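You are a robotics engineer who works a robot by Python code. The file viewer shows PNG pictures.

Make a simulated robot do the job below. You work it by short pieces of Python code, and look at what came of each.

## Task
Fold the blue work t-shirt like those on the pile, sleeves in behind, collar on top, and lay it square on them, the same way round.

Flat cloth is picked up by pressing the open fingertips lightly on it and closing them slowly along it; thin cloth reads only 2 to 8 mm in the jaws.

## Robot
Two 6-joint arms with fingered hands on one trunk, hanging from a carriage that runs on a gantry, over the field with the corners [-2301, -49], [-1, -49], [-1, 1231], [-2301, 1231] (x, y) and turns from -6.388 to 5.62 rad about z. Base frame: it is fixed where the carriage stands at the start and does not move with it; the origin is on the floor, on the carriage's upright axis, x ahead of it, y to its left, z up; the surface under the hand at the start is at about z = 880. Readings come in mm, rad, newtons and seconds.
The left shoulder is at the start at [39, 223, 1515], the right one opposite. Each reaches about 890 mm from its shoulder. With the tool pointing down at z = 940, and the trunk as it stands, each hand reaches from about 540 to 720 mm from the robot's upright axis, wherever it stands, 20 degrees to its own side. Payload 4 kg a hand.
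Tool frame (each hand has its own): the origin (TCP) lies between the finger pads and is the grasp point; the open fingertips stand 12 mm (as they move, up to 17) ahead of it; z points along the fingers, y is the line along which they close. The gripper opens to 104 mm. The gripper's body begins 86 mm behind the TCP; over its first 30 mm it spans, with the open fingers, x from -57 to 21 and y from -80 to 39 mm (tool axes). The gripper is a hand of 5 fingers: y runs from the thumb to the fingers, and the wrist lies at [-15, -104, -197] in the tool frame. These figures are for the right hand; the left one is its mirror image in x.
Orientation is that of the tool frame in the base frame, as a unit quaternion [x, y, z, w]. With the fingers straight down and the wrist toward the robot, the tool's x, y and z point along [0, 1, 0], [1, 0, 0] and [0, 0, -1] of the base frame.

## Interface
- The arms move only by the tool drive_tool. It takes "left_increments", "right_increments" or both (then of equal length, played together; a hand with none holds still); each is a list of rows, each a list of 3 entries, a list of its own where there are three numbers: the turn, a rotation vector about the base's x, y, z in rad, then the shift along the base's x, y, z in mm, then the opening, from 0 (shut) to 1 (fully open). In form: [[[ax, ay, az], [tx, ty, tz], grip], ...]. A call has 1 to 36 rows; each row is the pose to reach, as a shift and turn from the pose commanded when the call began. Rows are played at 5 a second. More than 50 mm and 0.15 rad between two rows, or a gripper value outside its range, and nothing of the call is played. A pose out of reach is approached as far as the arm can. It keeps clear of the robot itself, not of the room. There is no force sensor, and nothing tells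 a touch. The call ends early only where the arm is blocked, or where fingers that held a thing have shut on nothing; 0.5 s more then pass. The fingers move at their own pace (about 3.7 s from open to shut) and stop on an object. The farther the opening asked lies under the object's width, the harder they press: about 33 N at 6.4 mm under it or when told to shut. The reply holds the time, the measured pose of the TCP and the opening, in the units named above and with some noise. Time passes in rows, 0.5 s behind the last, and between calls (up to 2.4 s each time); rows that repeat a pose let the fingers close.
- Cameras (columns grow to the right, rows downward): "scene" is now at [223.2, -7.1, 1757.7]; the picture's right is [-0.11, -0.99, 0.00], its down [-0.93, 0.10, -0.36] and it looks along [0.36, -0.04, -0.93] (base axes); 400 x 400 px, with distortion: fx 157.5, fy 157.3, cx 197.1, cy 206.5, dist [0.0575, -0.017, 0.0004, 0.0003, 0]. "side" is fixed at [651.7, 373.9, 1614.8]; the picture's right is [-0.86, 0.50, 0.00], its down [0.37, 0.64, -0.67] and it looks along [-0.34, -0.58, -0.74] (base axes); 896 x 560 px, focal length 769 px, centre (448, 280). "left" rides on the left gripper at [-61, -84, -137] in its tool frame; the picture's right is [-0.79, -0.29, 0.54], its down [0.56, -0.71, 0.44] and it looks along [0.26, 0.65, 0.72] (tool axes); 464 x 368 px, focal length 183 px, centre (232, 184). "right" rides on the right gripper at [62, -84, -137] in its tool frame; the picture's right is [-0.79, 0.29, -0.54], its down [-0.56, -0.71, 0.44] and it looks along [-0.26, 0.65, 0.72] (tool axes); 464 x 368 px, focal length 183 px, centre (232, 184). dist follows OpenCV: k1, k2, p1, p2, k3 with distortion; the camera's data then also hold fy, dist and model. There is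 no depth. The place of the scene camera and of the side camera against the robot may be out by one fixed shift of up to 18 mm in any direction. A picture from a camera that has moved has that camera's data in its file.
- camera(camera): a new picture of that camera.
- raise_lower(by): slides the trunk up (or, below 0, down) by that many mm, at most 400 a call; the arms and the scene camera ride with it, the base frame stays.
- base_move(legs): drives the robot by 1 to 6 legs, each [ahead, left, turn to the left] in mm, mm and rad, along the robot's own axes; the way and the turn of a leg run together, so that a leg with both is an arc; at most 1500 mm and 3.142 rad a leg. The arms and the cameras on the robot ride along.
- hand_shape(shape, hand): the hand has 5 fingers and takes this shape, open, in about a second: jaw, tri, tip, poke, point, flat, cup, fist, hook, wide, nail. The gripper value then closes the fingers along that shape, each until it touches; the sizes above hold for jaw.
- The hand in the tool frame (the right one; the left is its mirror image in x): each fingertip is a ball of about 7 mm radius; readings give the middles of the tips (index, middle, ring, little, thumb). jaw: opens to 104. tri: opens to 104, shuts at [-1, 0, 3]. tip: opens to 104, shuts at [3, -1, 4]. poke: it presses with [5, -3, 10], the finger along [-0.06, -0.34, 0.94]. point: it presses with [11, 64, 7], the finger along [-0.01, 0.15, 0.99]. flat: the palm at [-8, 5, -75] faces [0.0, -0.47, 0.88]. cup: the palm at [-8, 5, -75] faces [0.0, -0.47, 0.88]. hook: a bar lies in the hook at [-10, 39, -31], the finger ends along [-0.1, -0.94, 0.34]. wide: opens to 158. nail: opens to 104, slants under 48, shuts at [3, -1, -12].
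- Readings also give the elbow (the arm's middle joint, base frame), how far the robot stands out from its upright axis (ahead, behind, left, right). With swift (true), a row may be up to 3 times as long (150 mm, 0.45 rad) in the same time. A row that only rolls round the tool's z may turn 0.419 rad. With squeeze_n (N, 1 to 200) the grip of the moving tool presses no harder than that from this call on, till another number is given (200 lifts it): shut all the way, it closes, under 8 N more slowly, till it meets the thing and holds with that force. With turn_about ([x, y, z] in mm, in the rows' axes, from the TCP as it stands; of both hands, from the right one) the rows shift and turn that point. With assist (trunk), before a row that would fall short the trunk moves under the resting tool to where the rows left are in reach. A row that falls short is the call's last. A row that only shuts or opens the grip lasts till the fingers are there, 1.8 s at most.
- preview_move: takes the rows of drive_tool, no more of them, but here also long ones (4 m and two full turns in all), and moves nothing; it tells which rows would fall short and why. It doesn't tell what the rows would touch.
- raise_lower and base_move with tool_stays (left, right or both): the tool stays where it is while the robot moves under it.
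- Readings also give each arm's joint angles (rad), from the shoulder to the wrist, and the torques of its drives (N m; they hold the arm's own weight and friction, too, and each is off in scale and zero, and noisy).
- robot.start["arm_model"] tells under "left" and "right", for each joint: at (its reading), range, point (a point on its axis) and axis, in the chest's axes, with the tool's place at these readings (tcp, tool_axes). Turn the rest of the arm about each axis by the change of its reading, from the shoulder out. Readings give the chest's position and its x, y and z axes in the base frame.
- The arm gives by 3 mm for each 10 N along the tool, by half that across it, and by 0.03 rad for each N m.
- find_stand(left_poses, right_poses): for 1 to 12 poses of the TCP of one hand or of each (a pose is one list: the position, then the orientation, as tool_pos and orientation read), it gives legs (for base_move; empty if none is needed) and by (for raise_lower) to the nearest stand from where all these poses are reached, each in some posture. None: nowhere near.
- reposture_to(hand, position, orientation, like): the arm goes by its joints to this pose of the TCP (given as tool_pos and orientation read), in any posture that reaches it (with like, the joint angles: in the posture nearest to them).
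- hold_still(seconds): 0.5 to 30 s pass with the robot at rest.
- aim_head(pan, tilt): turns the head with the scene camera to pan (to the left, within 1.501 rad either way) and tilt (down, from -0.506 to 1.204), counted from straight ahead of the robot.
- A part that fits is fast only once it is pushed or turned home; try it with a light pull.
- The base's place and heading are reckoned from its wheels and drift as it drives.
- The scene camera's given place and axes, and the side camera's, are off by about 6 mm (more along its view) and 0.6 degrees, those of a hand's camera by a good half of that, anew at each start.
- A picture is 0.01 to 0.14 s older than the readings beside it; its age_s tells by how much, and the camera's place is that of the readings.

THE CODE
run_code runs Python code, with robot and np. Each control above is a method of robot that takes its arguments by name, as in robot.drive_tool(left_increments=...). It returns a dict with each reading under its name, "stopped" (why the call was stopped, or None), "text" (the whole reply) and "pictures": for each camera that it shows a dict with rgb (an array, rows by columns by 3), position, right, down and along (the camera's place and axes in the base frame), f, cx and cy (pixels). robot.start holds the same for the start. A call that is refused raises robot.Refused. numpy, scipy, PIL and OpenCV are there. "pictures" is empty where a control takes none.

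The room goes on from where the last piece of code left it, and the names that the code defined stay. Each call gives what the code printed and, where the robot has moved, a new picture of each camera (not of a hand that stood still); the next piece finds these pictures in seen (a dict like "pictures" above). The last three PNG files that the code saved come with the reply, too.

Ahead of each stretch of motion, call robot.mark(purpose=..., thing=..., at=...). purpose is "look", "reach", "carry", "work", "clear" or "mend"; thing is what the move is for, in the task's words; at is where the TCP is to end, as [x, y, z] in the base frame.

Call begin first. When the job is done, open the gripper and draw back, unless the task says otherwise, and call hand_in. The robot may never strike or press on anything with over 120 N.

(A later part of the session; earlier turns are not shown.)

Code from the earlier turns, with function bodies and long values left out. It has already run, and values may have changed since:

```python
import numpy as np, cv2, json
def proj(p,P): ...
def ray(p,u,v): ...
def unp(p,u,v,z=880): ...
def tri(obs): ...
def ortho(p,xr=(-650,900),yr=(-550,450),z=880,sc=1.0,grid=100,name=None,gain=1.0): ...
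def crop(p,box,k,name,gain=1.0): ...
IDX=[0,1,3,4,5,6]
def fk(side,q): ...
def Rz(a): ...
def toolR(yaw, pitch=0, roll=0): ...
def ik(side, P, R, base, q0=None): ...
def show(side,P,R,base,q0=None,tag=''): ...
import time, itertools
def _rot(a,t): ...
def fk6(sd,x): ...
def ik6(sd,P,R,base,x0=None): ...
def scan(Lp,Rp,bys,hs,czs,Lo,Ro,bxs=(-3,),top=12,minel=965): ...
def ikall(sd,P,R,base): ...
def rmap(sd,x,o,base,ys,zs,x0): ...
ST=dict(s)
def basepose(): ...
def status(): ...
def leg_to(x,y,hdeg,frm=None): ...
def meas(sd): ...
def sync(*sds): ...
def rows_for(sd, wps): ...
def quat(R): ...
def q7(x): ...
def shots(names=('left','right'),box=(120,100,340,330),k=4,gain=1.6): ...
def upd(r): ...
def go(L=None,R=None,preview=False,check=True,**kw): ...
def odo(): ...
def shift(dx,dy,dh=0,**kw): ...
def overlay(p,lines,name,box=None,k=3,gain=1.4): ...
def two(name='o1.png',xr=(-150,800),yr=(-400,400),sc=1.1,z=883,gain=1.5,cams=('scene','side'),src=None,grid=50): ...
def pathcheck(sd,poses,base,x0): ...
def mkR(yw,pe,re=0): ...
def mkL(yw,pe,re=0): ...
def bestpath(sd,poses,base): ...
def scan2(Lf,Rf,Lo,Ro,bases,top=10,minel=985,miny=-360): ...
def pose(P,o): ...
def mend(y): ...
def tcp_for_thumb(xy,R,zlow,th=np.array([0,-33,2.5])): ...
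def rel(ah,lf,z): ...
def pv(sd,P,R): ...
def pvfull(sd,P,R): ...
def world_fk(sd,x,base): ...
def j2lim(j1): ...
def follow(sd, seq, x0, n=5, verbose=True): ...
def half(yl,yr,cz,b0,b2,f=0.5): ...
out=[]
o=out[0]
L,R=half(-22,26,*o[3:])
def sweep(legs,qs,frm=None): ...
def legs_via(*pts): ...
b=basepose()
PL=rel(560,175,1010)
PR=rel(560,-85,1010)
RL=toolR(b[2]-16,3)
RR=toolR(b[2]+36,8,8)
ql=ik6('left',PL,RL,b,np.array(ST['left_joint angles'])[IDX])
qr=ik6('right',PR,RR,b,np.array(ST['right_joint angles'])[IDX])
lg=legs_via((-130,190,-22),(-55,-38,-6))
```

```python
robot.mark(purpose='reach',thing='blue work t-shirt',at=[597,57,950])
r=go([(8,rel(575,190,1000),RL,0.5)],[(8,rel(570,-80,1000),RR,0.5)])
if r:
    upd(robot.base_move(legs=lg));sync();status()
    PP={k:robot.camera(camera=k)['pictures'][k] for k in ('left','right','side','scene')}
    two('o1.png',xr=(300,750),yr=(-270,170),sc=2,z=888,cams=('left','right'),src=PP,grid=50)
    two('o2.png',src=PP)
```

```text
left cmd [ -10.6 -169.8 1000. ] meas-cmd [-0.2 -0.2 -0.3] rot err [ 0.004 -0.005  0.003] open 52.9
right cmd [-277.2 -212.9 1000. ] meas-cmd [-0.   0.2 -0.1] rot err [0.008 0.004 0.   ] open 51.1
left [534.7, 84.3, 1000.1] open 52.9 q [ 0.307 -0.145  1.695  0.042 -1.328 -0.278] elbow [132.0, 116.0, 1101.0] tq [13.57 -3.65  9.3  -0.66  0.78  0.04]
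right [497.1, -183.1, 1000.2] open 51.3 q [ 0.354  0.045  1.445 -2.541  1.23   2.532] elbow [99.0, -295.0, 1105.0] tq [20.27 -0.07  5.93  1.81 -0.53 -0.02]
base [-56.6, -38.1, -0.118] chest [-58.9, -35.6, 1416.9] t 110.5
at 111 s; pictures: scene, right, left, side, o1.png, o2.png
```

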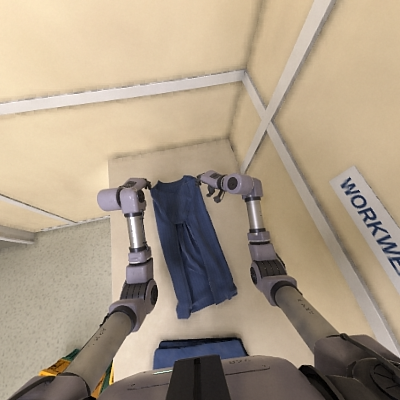

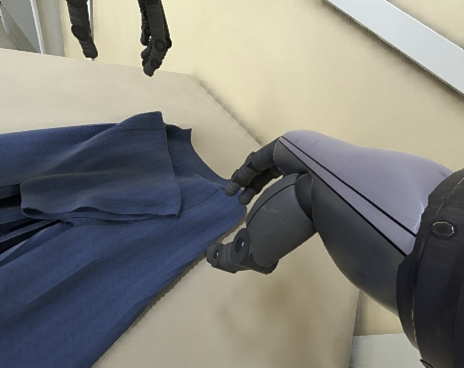

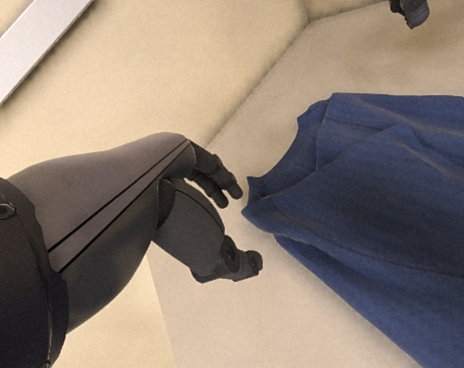

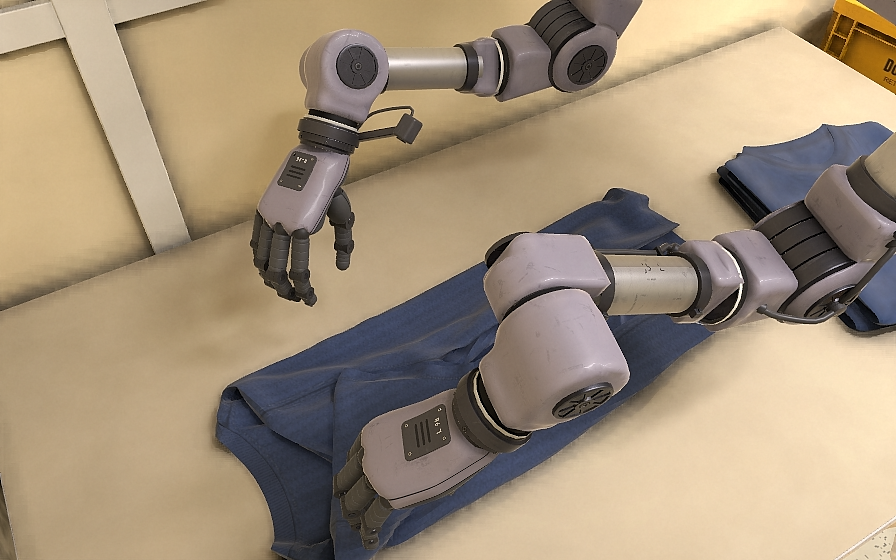

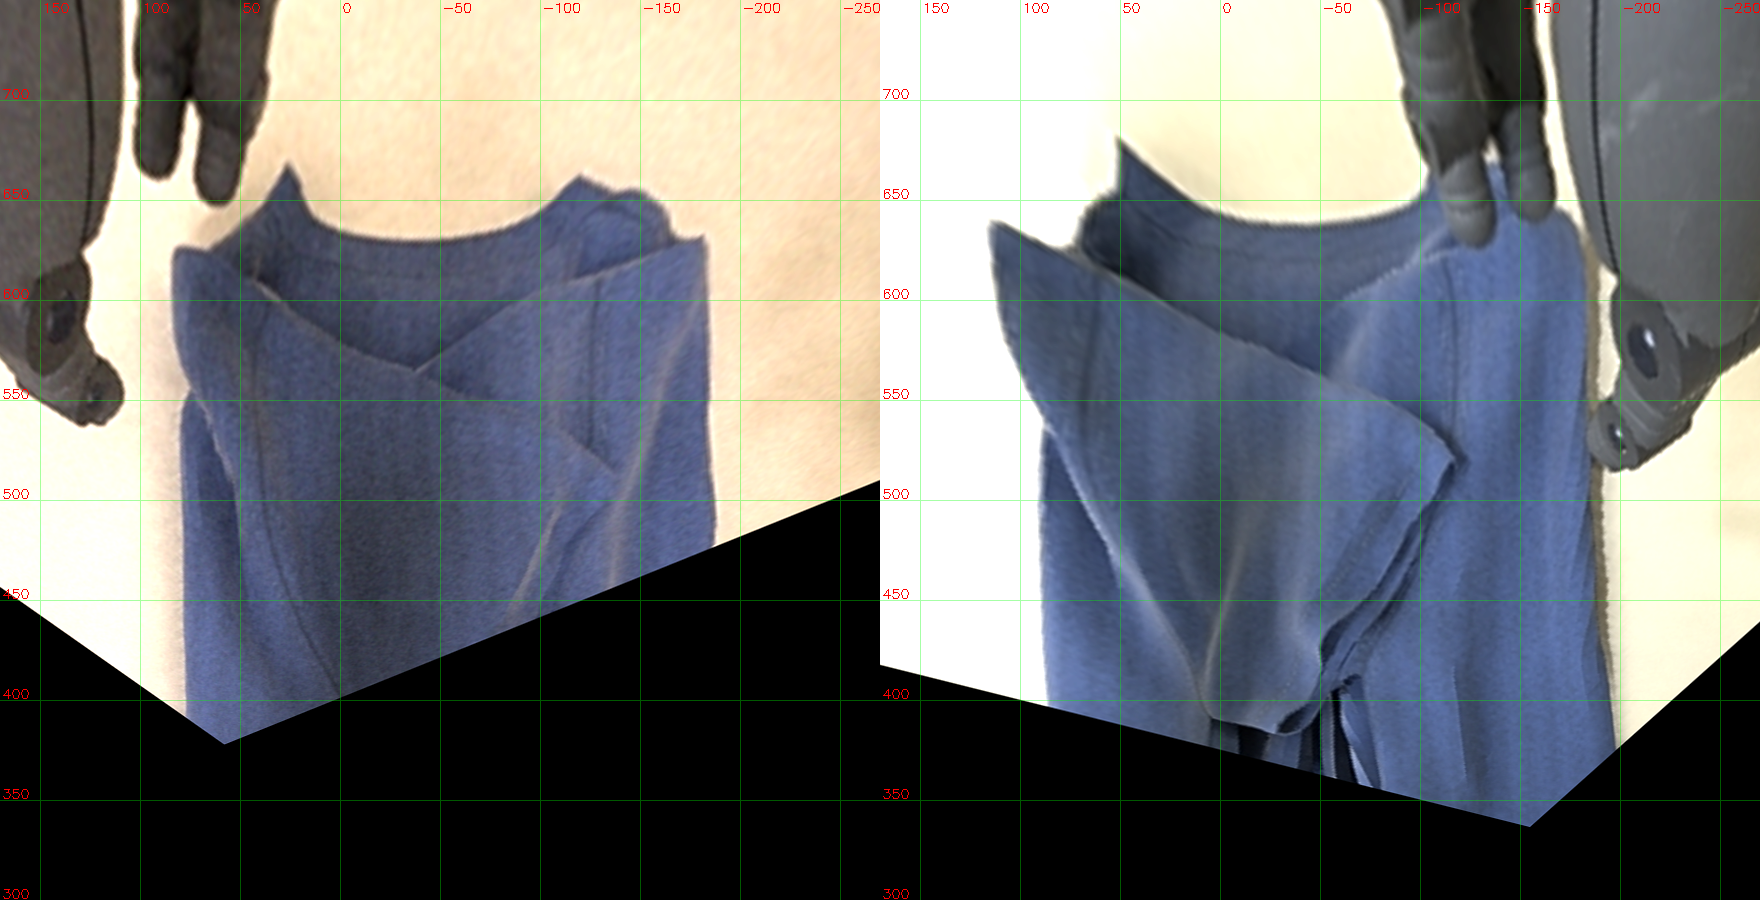

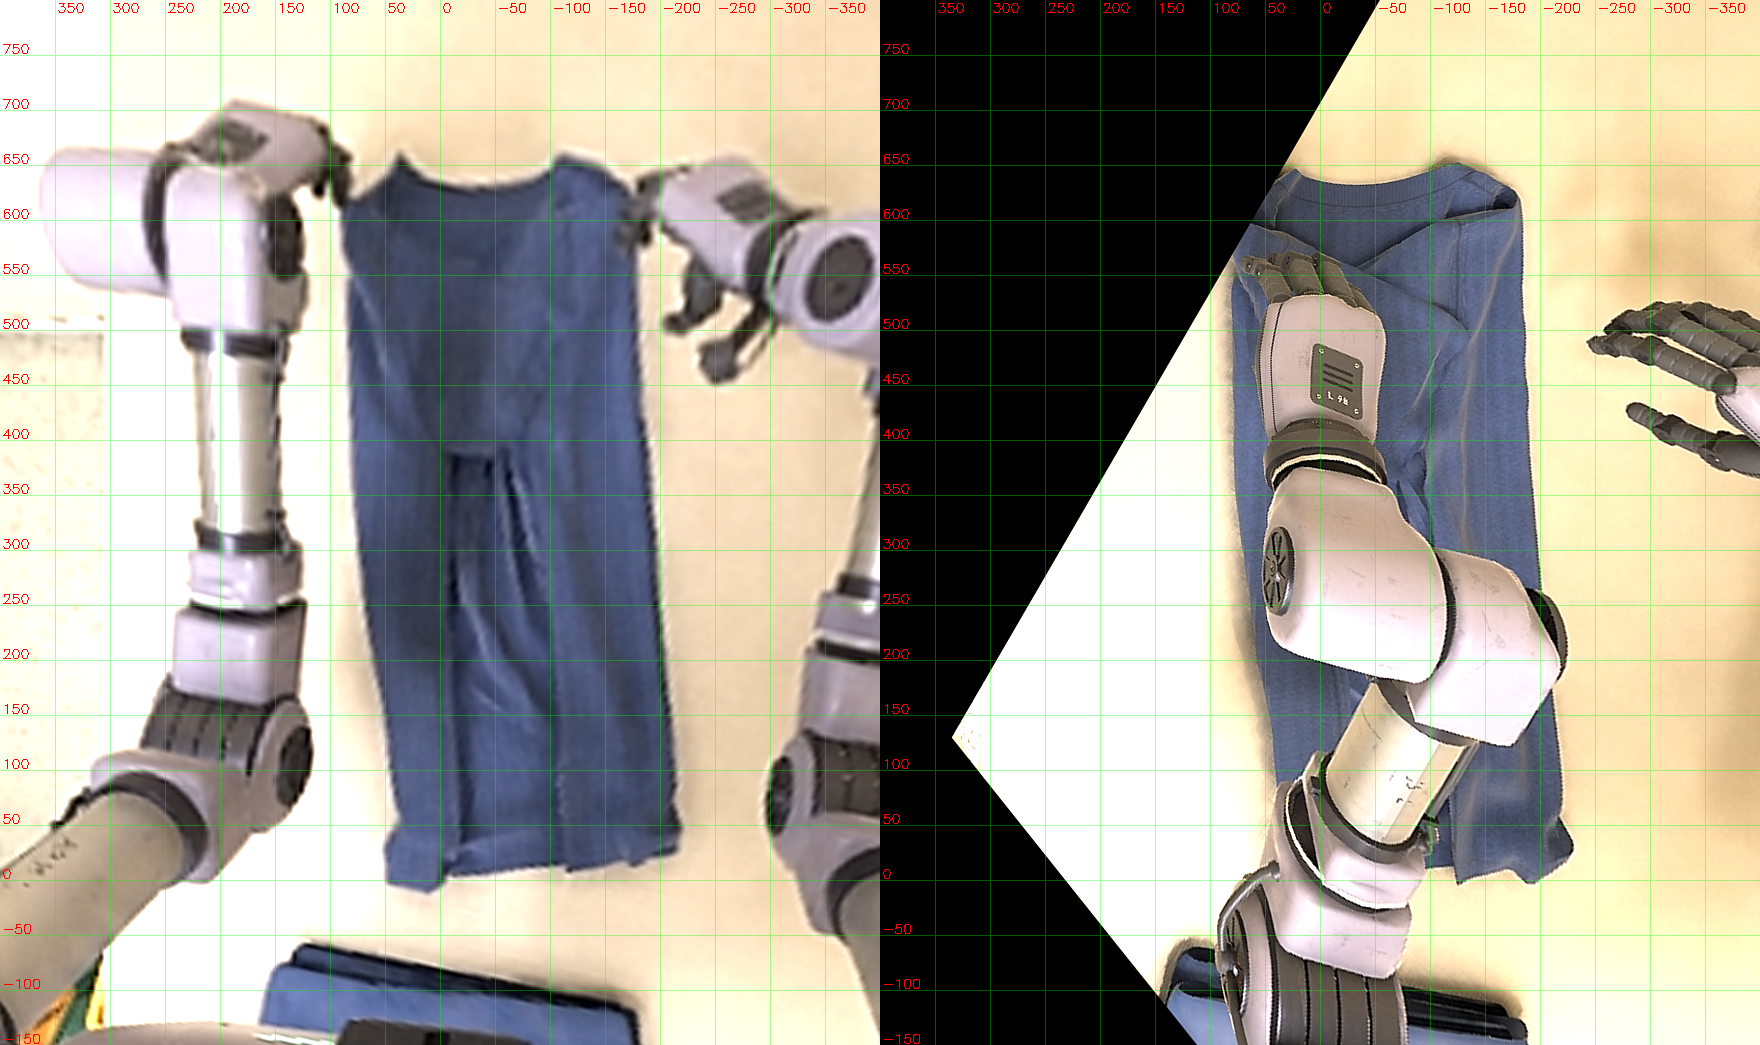

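```python
robot.mark(purpose='reach',thing='blue work t-shirt',at=[592,57,890])
L=[(4,[585,60,945],toolR(-22,1),0.52),(7,[592,57,903],None,0.52),(10,[592,57,890],None,0.52),(11,[592,57,890],None,0.52),(17,[592,57,890],toolR(-22,2.5),0.25),(22,[592,57,889.5],toolR(-22,5),0.0),(26,[592,57,889.5],None,0.0)]
R=[(4,[590,-158,945],toolR(26,1),0.52),(7,[606,-155,903],None,0.52),(10,[606,-155,890],None,0.52),(11,[606,-155,890],None,0.52),(17,[606,-155,890],toolR(26,2.5),0.25),(22,[606,-155,889.5],toolR(26,5),0.0),(26,[606,-155,889.5],None,0.0)]
go(L,R);status();print(ST['left_fingertips'],ST['right_fingertips'])
shots(box=(100,100,380,368),k=3)
```

```text
left cmd [592.   57.  889.5] meas-cmd [ 1.2 -0.4  2.4] rot err [-0.003  0.001 -0.007] open 8.1
right cmd [ 606.  -155.   889.5] meas-cmd [1.8 0.3 2.3] rot err [ 0.004 -0.002  0.001] open 6.8
left [593.2, 56.6, 891.9] open 8.1 q [ 0.436 -0.134  1.133  0.068 -0.86  -0.281] elbow [172.0, 114.0, 1121.0] tq [13.19 -2.76  6.81 -0.79  0.34 -0.03]
right [607.8, -154.7, 891.8] open 6.8 q [ 0.761 -0.084  0.424 -2.608  0.599  2.251] elbow [214.0, -265.0, 1189.0] tq [22.97 -1.46  4.21  0.64 -0.28 -0.11]
base [-56.3, -38.6, -0.116] chest [-58.5, -36.0, 1416.9] t 116.2
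[[-6.9, 13.4, 3.9], [10.0, 13.1, 2.7], [27.5, 9.7, 1.2], [45.1, 8.2, -12.5], [-1.2, -2.3, -0.1]] [[6.8, 12.9, 4.0], [-10.5, 11.9, 3.8], [-26.0, 8.5, 0.1], [-44.1, 8.2, -11.6], [0.5, 1.0, -1.3]]
at 116 s; pictures: scene, right, left, side, hands.png
```

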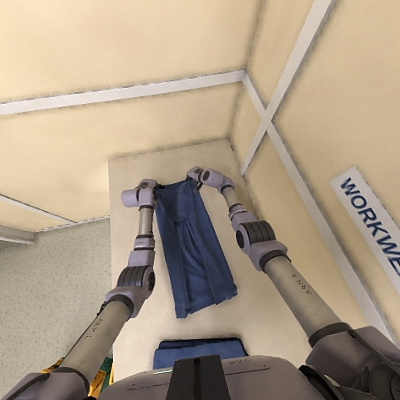

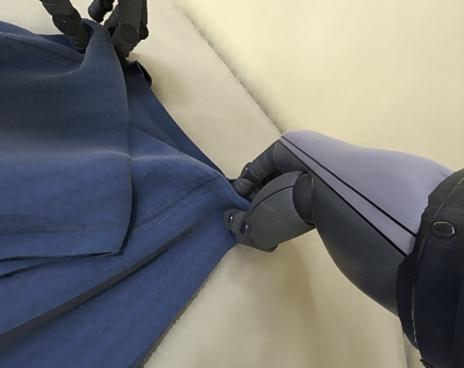

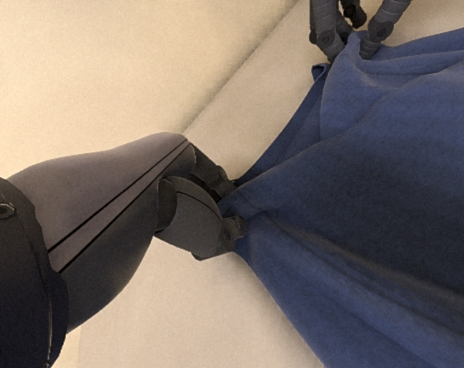

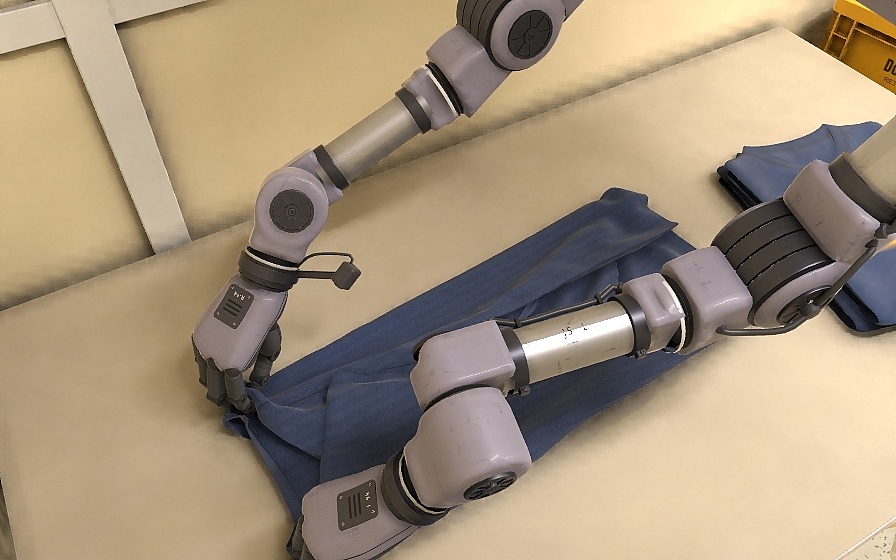

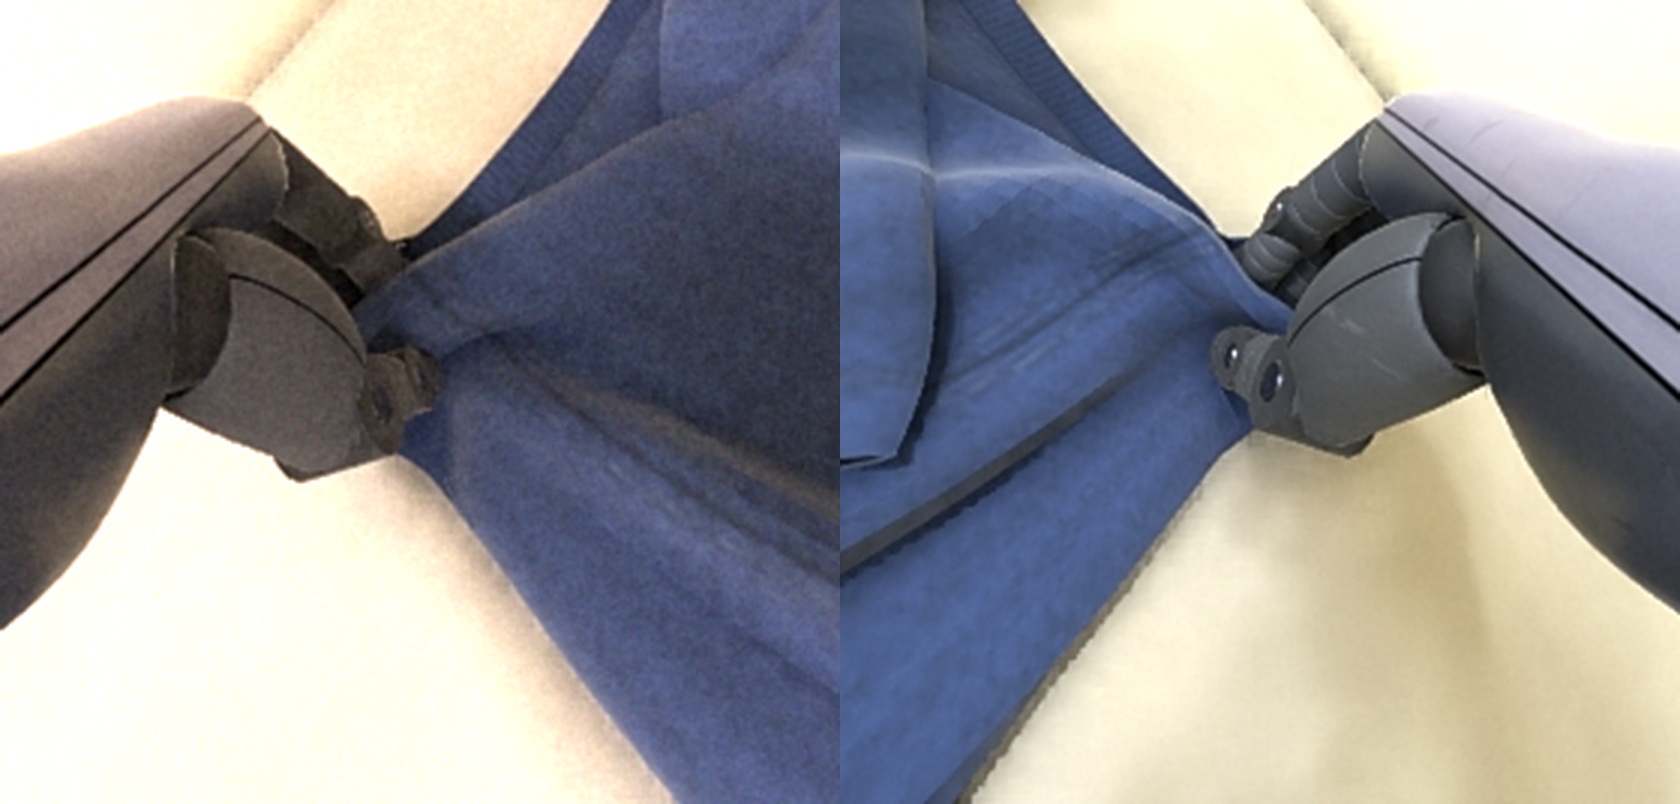

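```python
robot.mark(purpose='work',thing='blue work t-shirt',at=[472,47,1125])
L=[(3,[586,57,925],toolR(-22,7,-4),0.0),(9,[545,54,1030],toolR(-25,15,-14),0.0),(16,[472,48,1125],toolR(-29,28,-20),0.0)]
R=[(3,[600,-155,925],toolR(26,7,4),0.0),(9,[559,-158,1030],toolR(26,15,10),0.0),(16,[487,-164,1125],toolR(27,28,12),0.0)]
go(L,R);status()
shots(box=(100,60,420,368),k=3)
```

```text
left cmd [ 472.   48. 1125.] meas-cmd [-0.4  0.2 -0.3] rot err [0.005 0.004 0.003] open 4.1
right cmd [ 487. -164. 1125.] meas-cmd [-0.5  0.2 -0.5] rot err [-0.003  0.    -0.   ] open 4.0
left [471.6, 48.2, 1124.7] open 4.1 q [ 0.082 -0.051  2.229  0.487 -1.272 -0.059] elbow [63.0, 157.0, 1077.0] tq [ 9.55 -1.73  8.48 -0.13  1.05  0.07]
right [486.5, -163.8, 1124.5] open 4.0 q [ 0.258  0.079  1.794 -2.379  1.112  2.712] elbow [67.0, -303.0, 1093.0] tq [18.    0.83  5.48  1.8  -0.78 -0.13]
base [-56.3, -38.6, -0.116] chest [-58.7, -36.0, 1416.9] t 119.9
at 120 s; pictures: scene, right, left, side, hands.png
```

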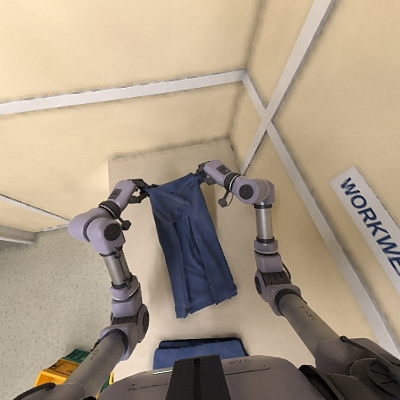

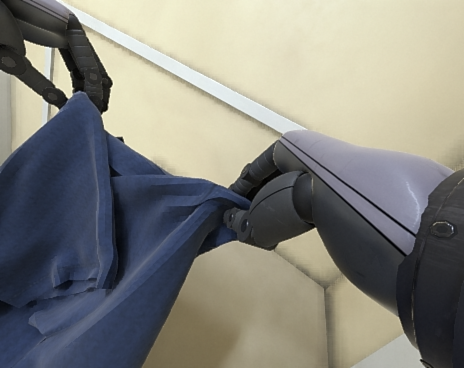

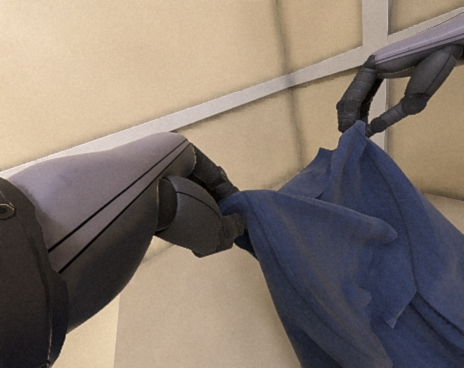

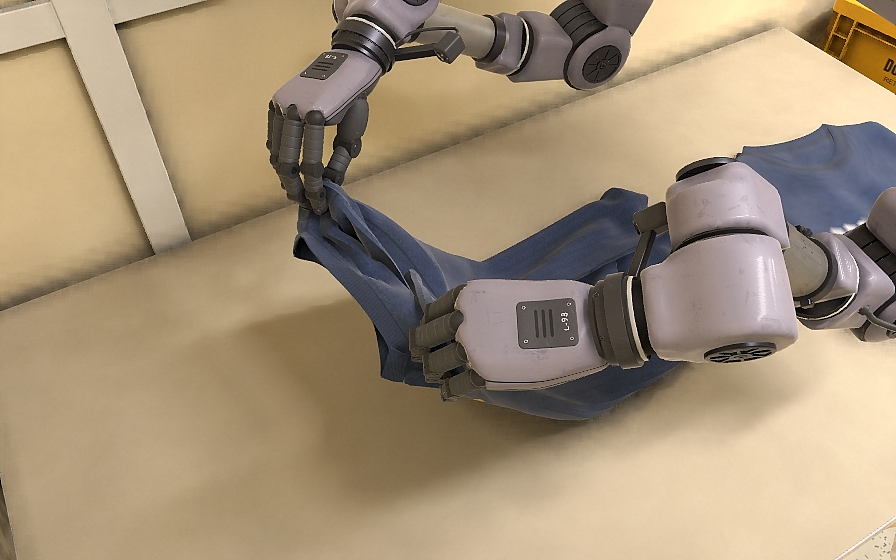

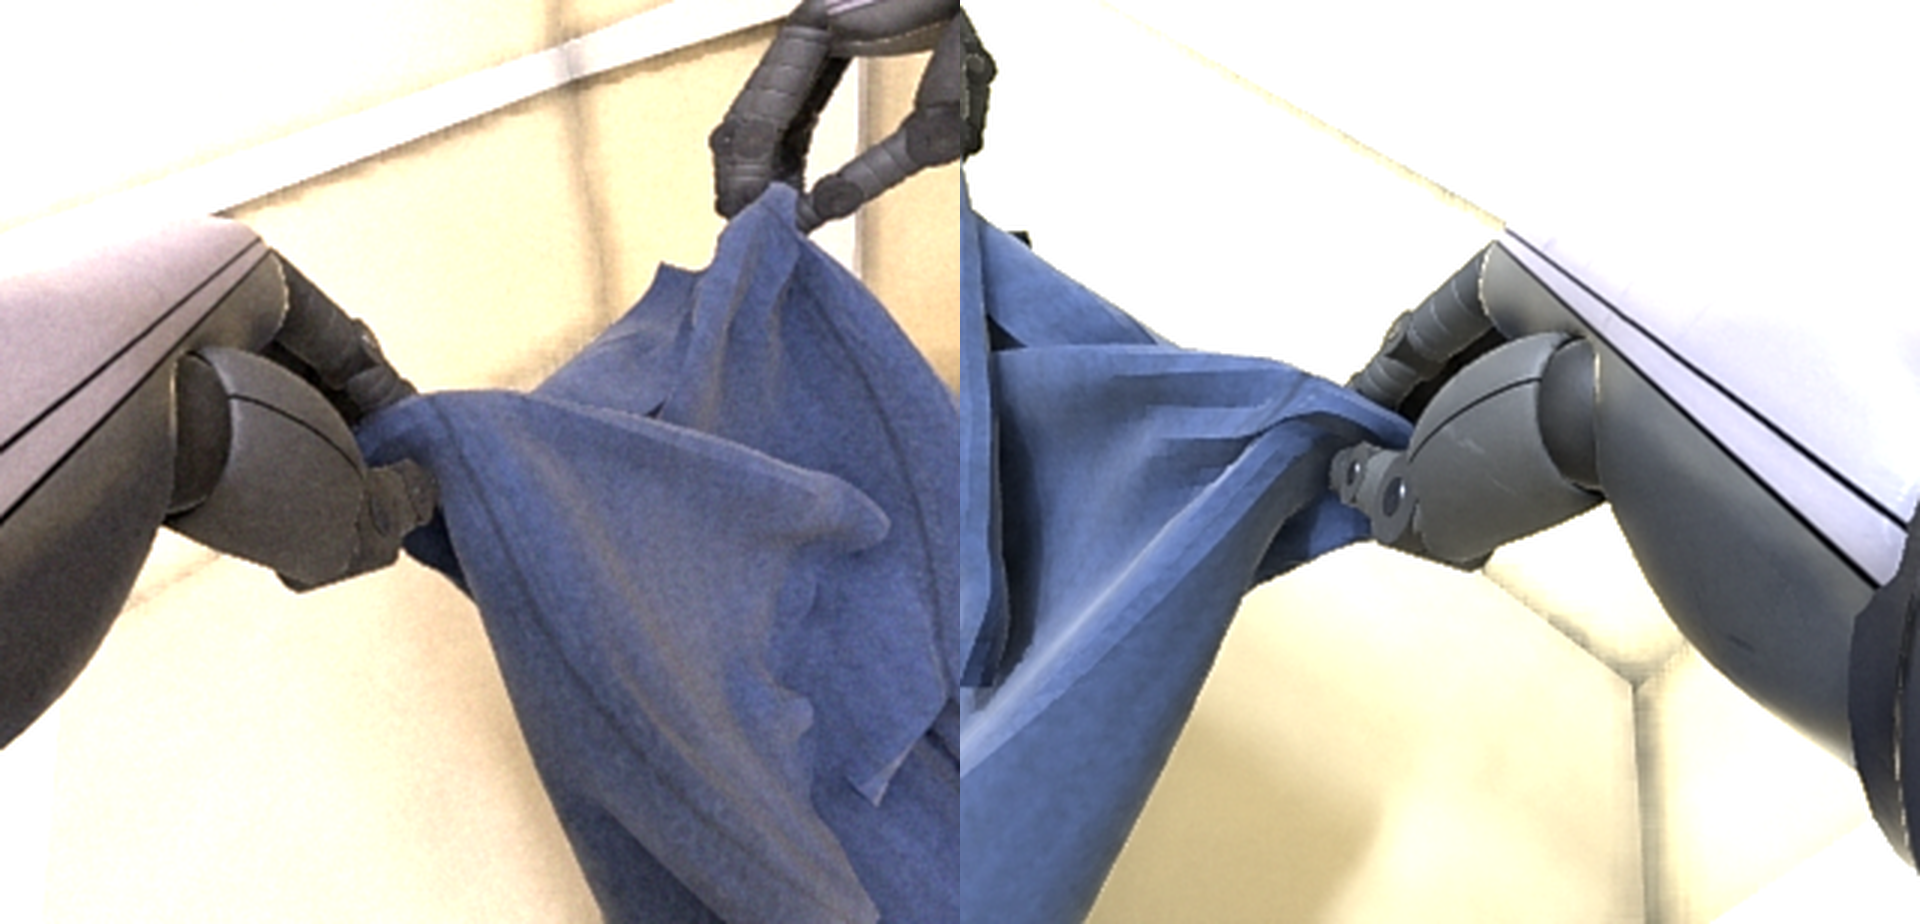

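```python
robot.mark(purpose='work',thing='blue work t-shirt',at=[240,31,1125])
shift(-200,0,tool_stays='both');status()
shift(-232,-5,-0.8);status()
two()
crop(robot.camera(camera='side')['pictures']['side'],(300,60,896,560),2,'c1.png',1.7)
```

```text
left [471.2, 47.2, 1124.7] open 4.1 q [ 0.611  0.038  1.438  0.625 -1.031 -0.192] elbow [29.0, 168.0, 1153.0] tq [18.22 -1.28  9.46 -0.36  0.93  0.02]
right [485.8, -164.8, 1125.0] open 4.0 q [ 0.846 -0.014  0.77  -2.244  0.81   2.327] elbow [30.0, -290.0, 1212.0] tq [29.82 -1.41  6.16  1.63 -0.61 -0.04]
base [-261.0, -37.9, -0.122] chest [-260.0, -35.7, 1416.9] t 125.2
left [244.0, 29.5, 1124.3] open 4.1 q [ 0.611  0.038  1.44   0.625 -1.031 -0.19 ] elbow [-196.0, 157.0, 1152.0] tq [18.48 -0.52  9.32 -0.13  0.96 -0.05]
right [255.1, -182.6, 1124.5] open 4.0 q [ 0.846 -0.016  0.77  -2.244  0.81   2.327] elbow [-203.0, -300.0, 1212.0] tq [29.56 -0.42  6.73  1.67 -0.52 -0.02]
base [-488.5, -40.1, -0.135] chest [-488.3, -41.4, 1416.8] t 127.3
at 129 s; pictures: scene, right, left, side, o1.png, c1.png
```

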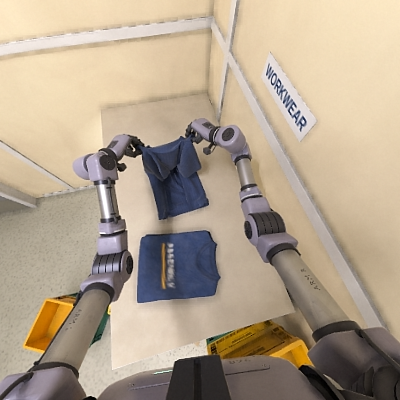

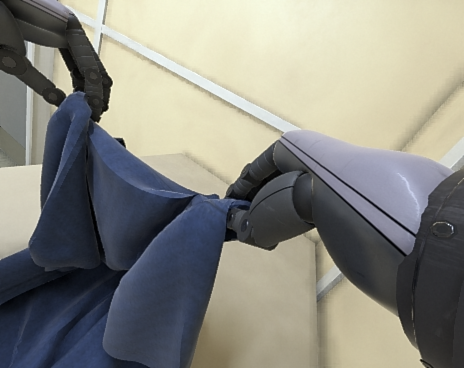

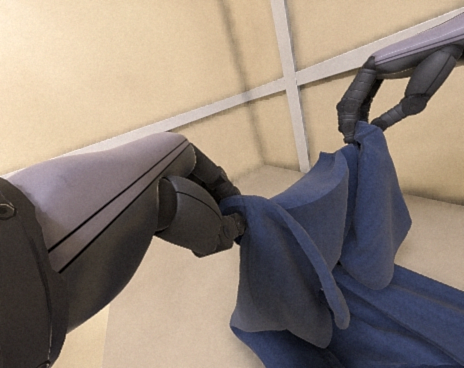

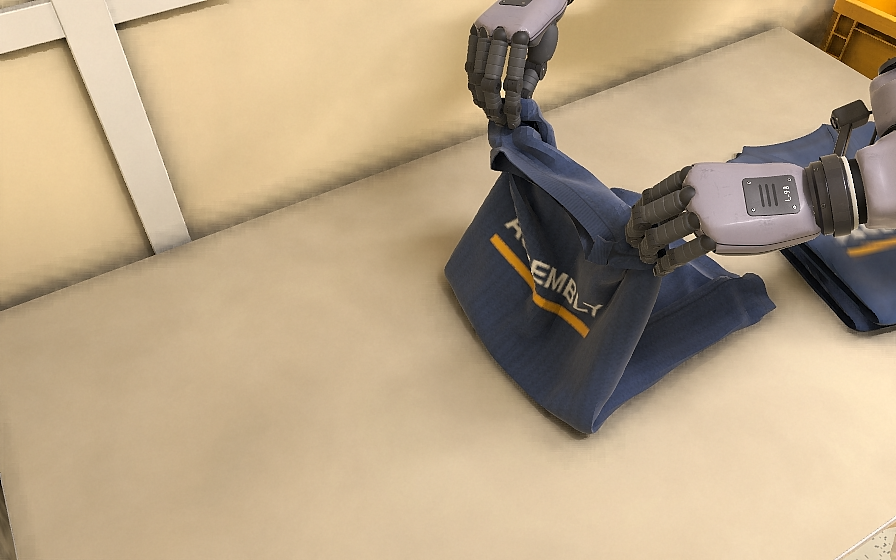

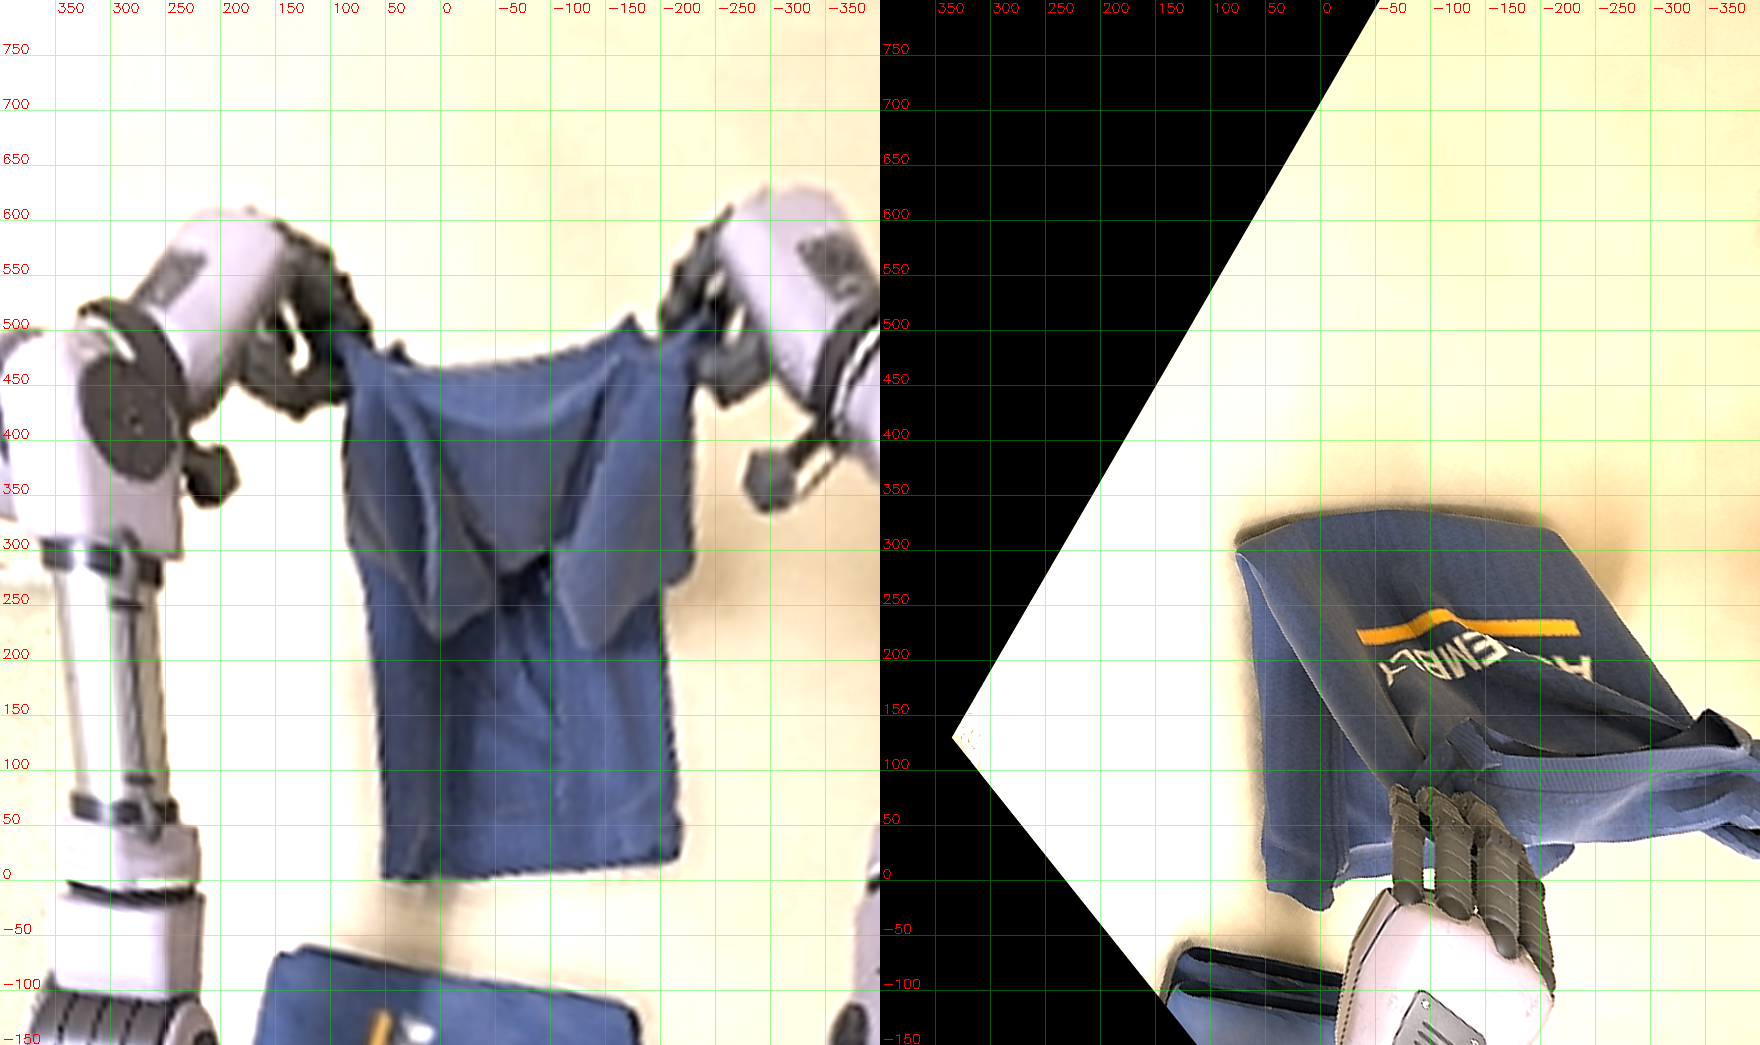

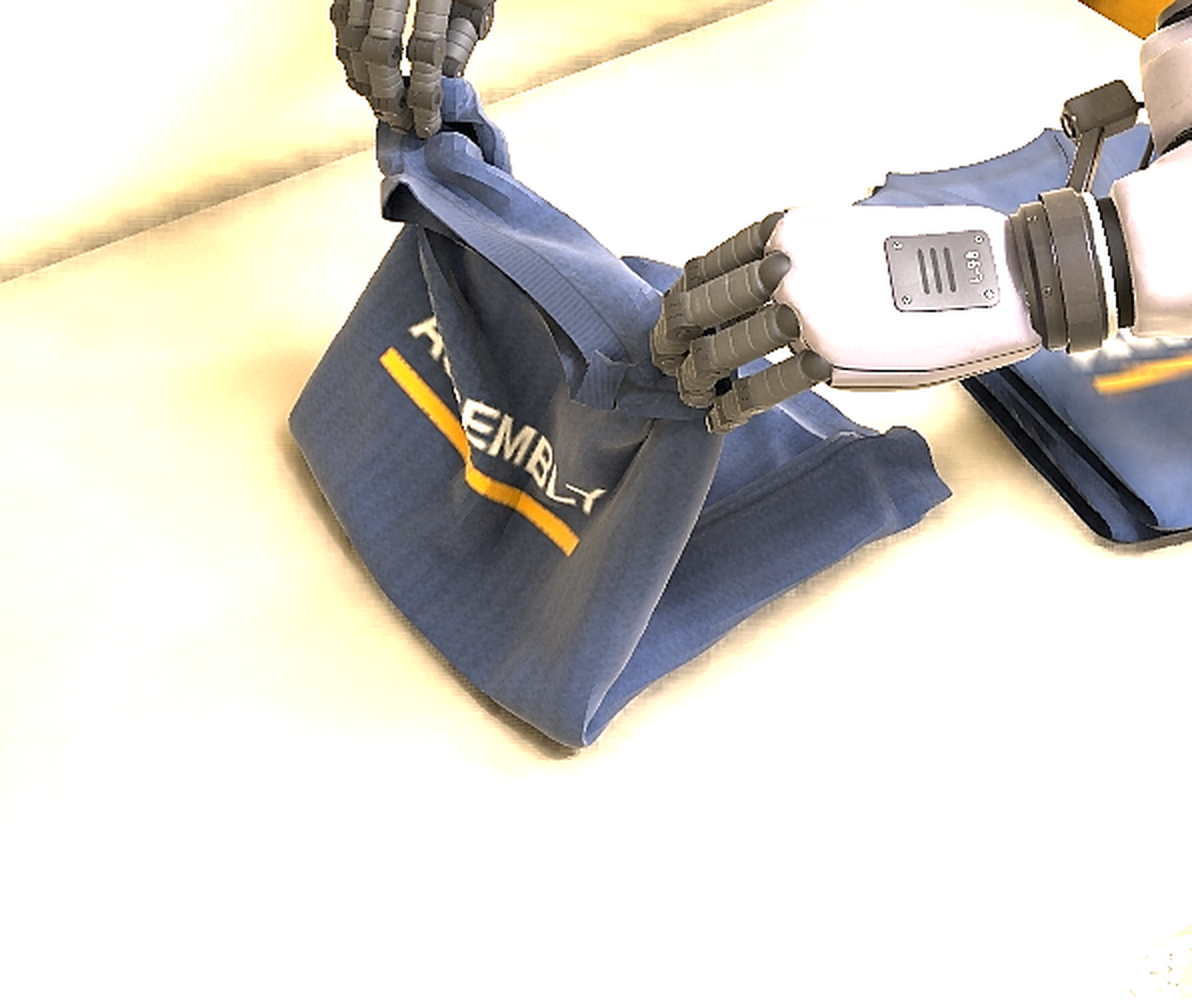

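```python
robot.mark(purpose='work',thing='blue work t-shirt',at=[52,37,938])
L=[(5,[185,32,1070],toolR(-29,35,-18),0.0),(11,[105,35,990],toolR(-27,42,-15),0.0),(17,[52,37,938],toolR(-25,45,-13),0.0)]
R=[(5,[198,-192,1070],toolR(27,35,12),0.0),(11,[120,-201,990],toolR(27,42,11),0.0),(17,[68,-207,938],toolR(27,45,10),0.0)]
go(L,R);status()
src=two(xr=(-120,420),yr=(-300,160),sc=1.9,z=895)
crop(src['side'],(420,130,820,460),3,'c1.png',1.8)
shots(box=(100,20,464,368),k=2)
```

```text
left cmd [ 52.  37. 938.] meas-cmd [-0.1 -0.3  0.3] rot err [-0.002  0.003 -0.001] open 4.0
right cmd [  68. -207.  938.] meas-cmd [ 0.1 -0.1  0.4] rot err [ 0.002 -0.001 -0.004] open 4.0
left [51.9, 36.7, 938.3] open 4.0 q [-0.152 -0.031  1.763  1.051 -0.384 -0.866] elbow [-442.0, 166.0, 1072.0] tq [ 6.65 -1.55  9.3  -0.21  0.56  0.02]
right [68.1, -207.1, 938.4] open 4.0 q [ 0.124 -0.016  1.091 -1.328  0.637  1.332] elbow [-406.0, -273.0, 1079.0] tq [14.76  0.09  5.86  0.54  0.25  0.03]
base [-494.0, -40.5, -0.14] chest [-488.5, -41.5, 1416.9] t 132.8
at 133 s; pictures: scene, right, left, side, o1.png, c1.png, hands.png
```

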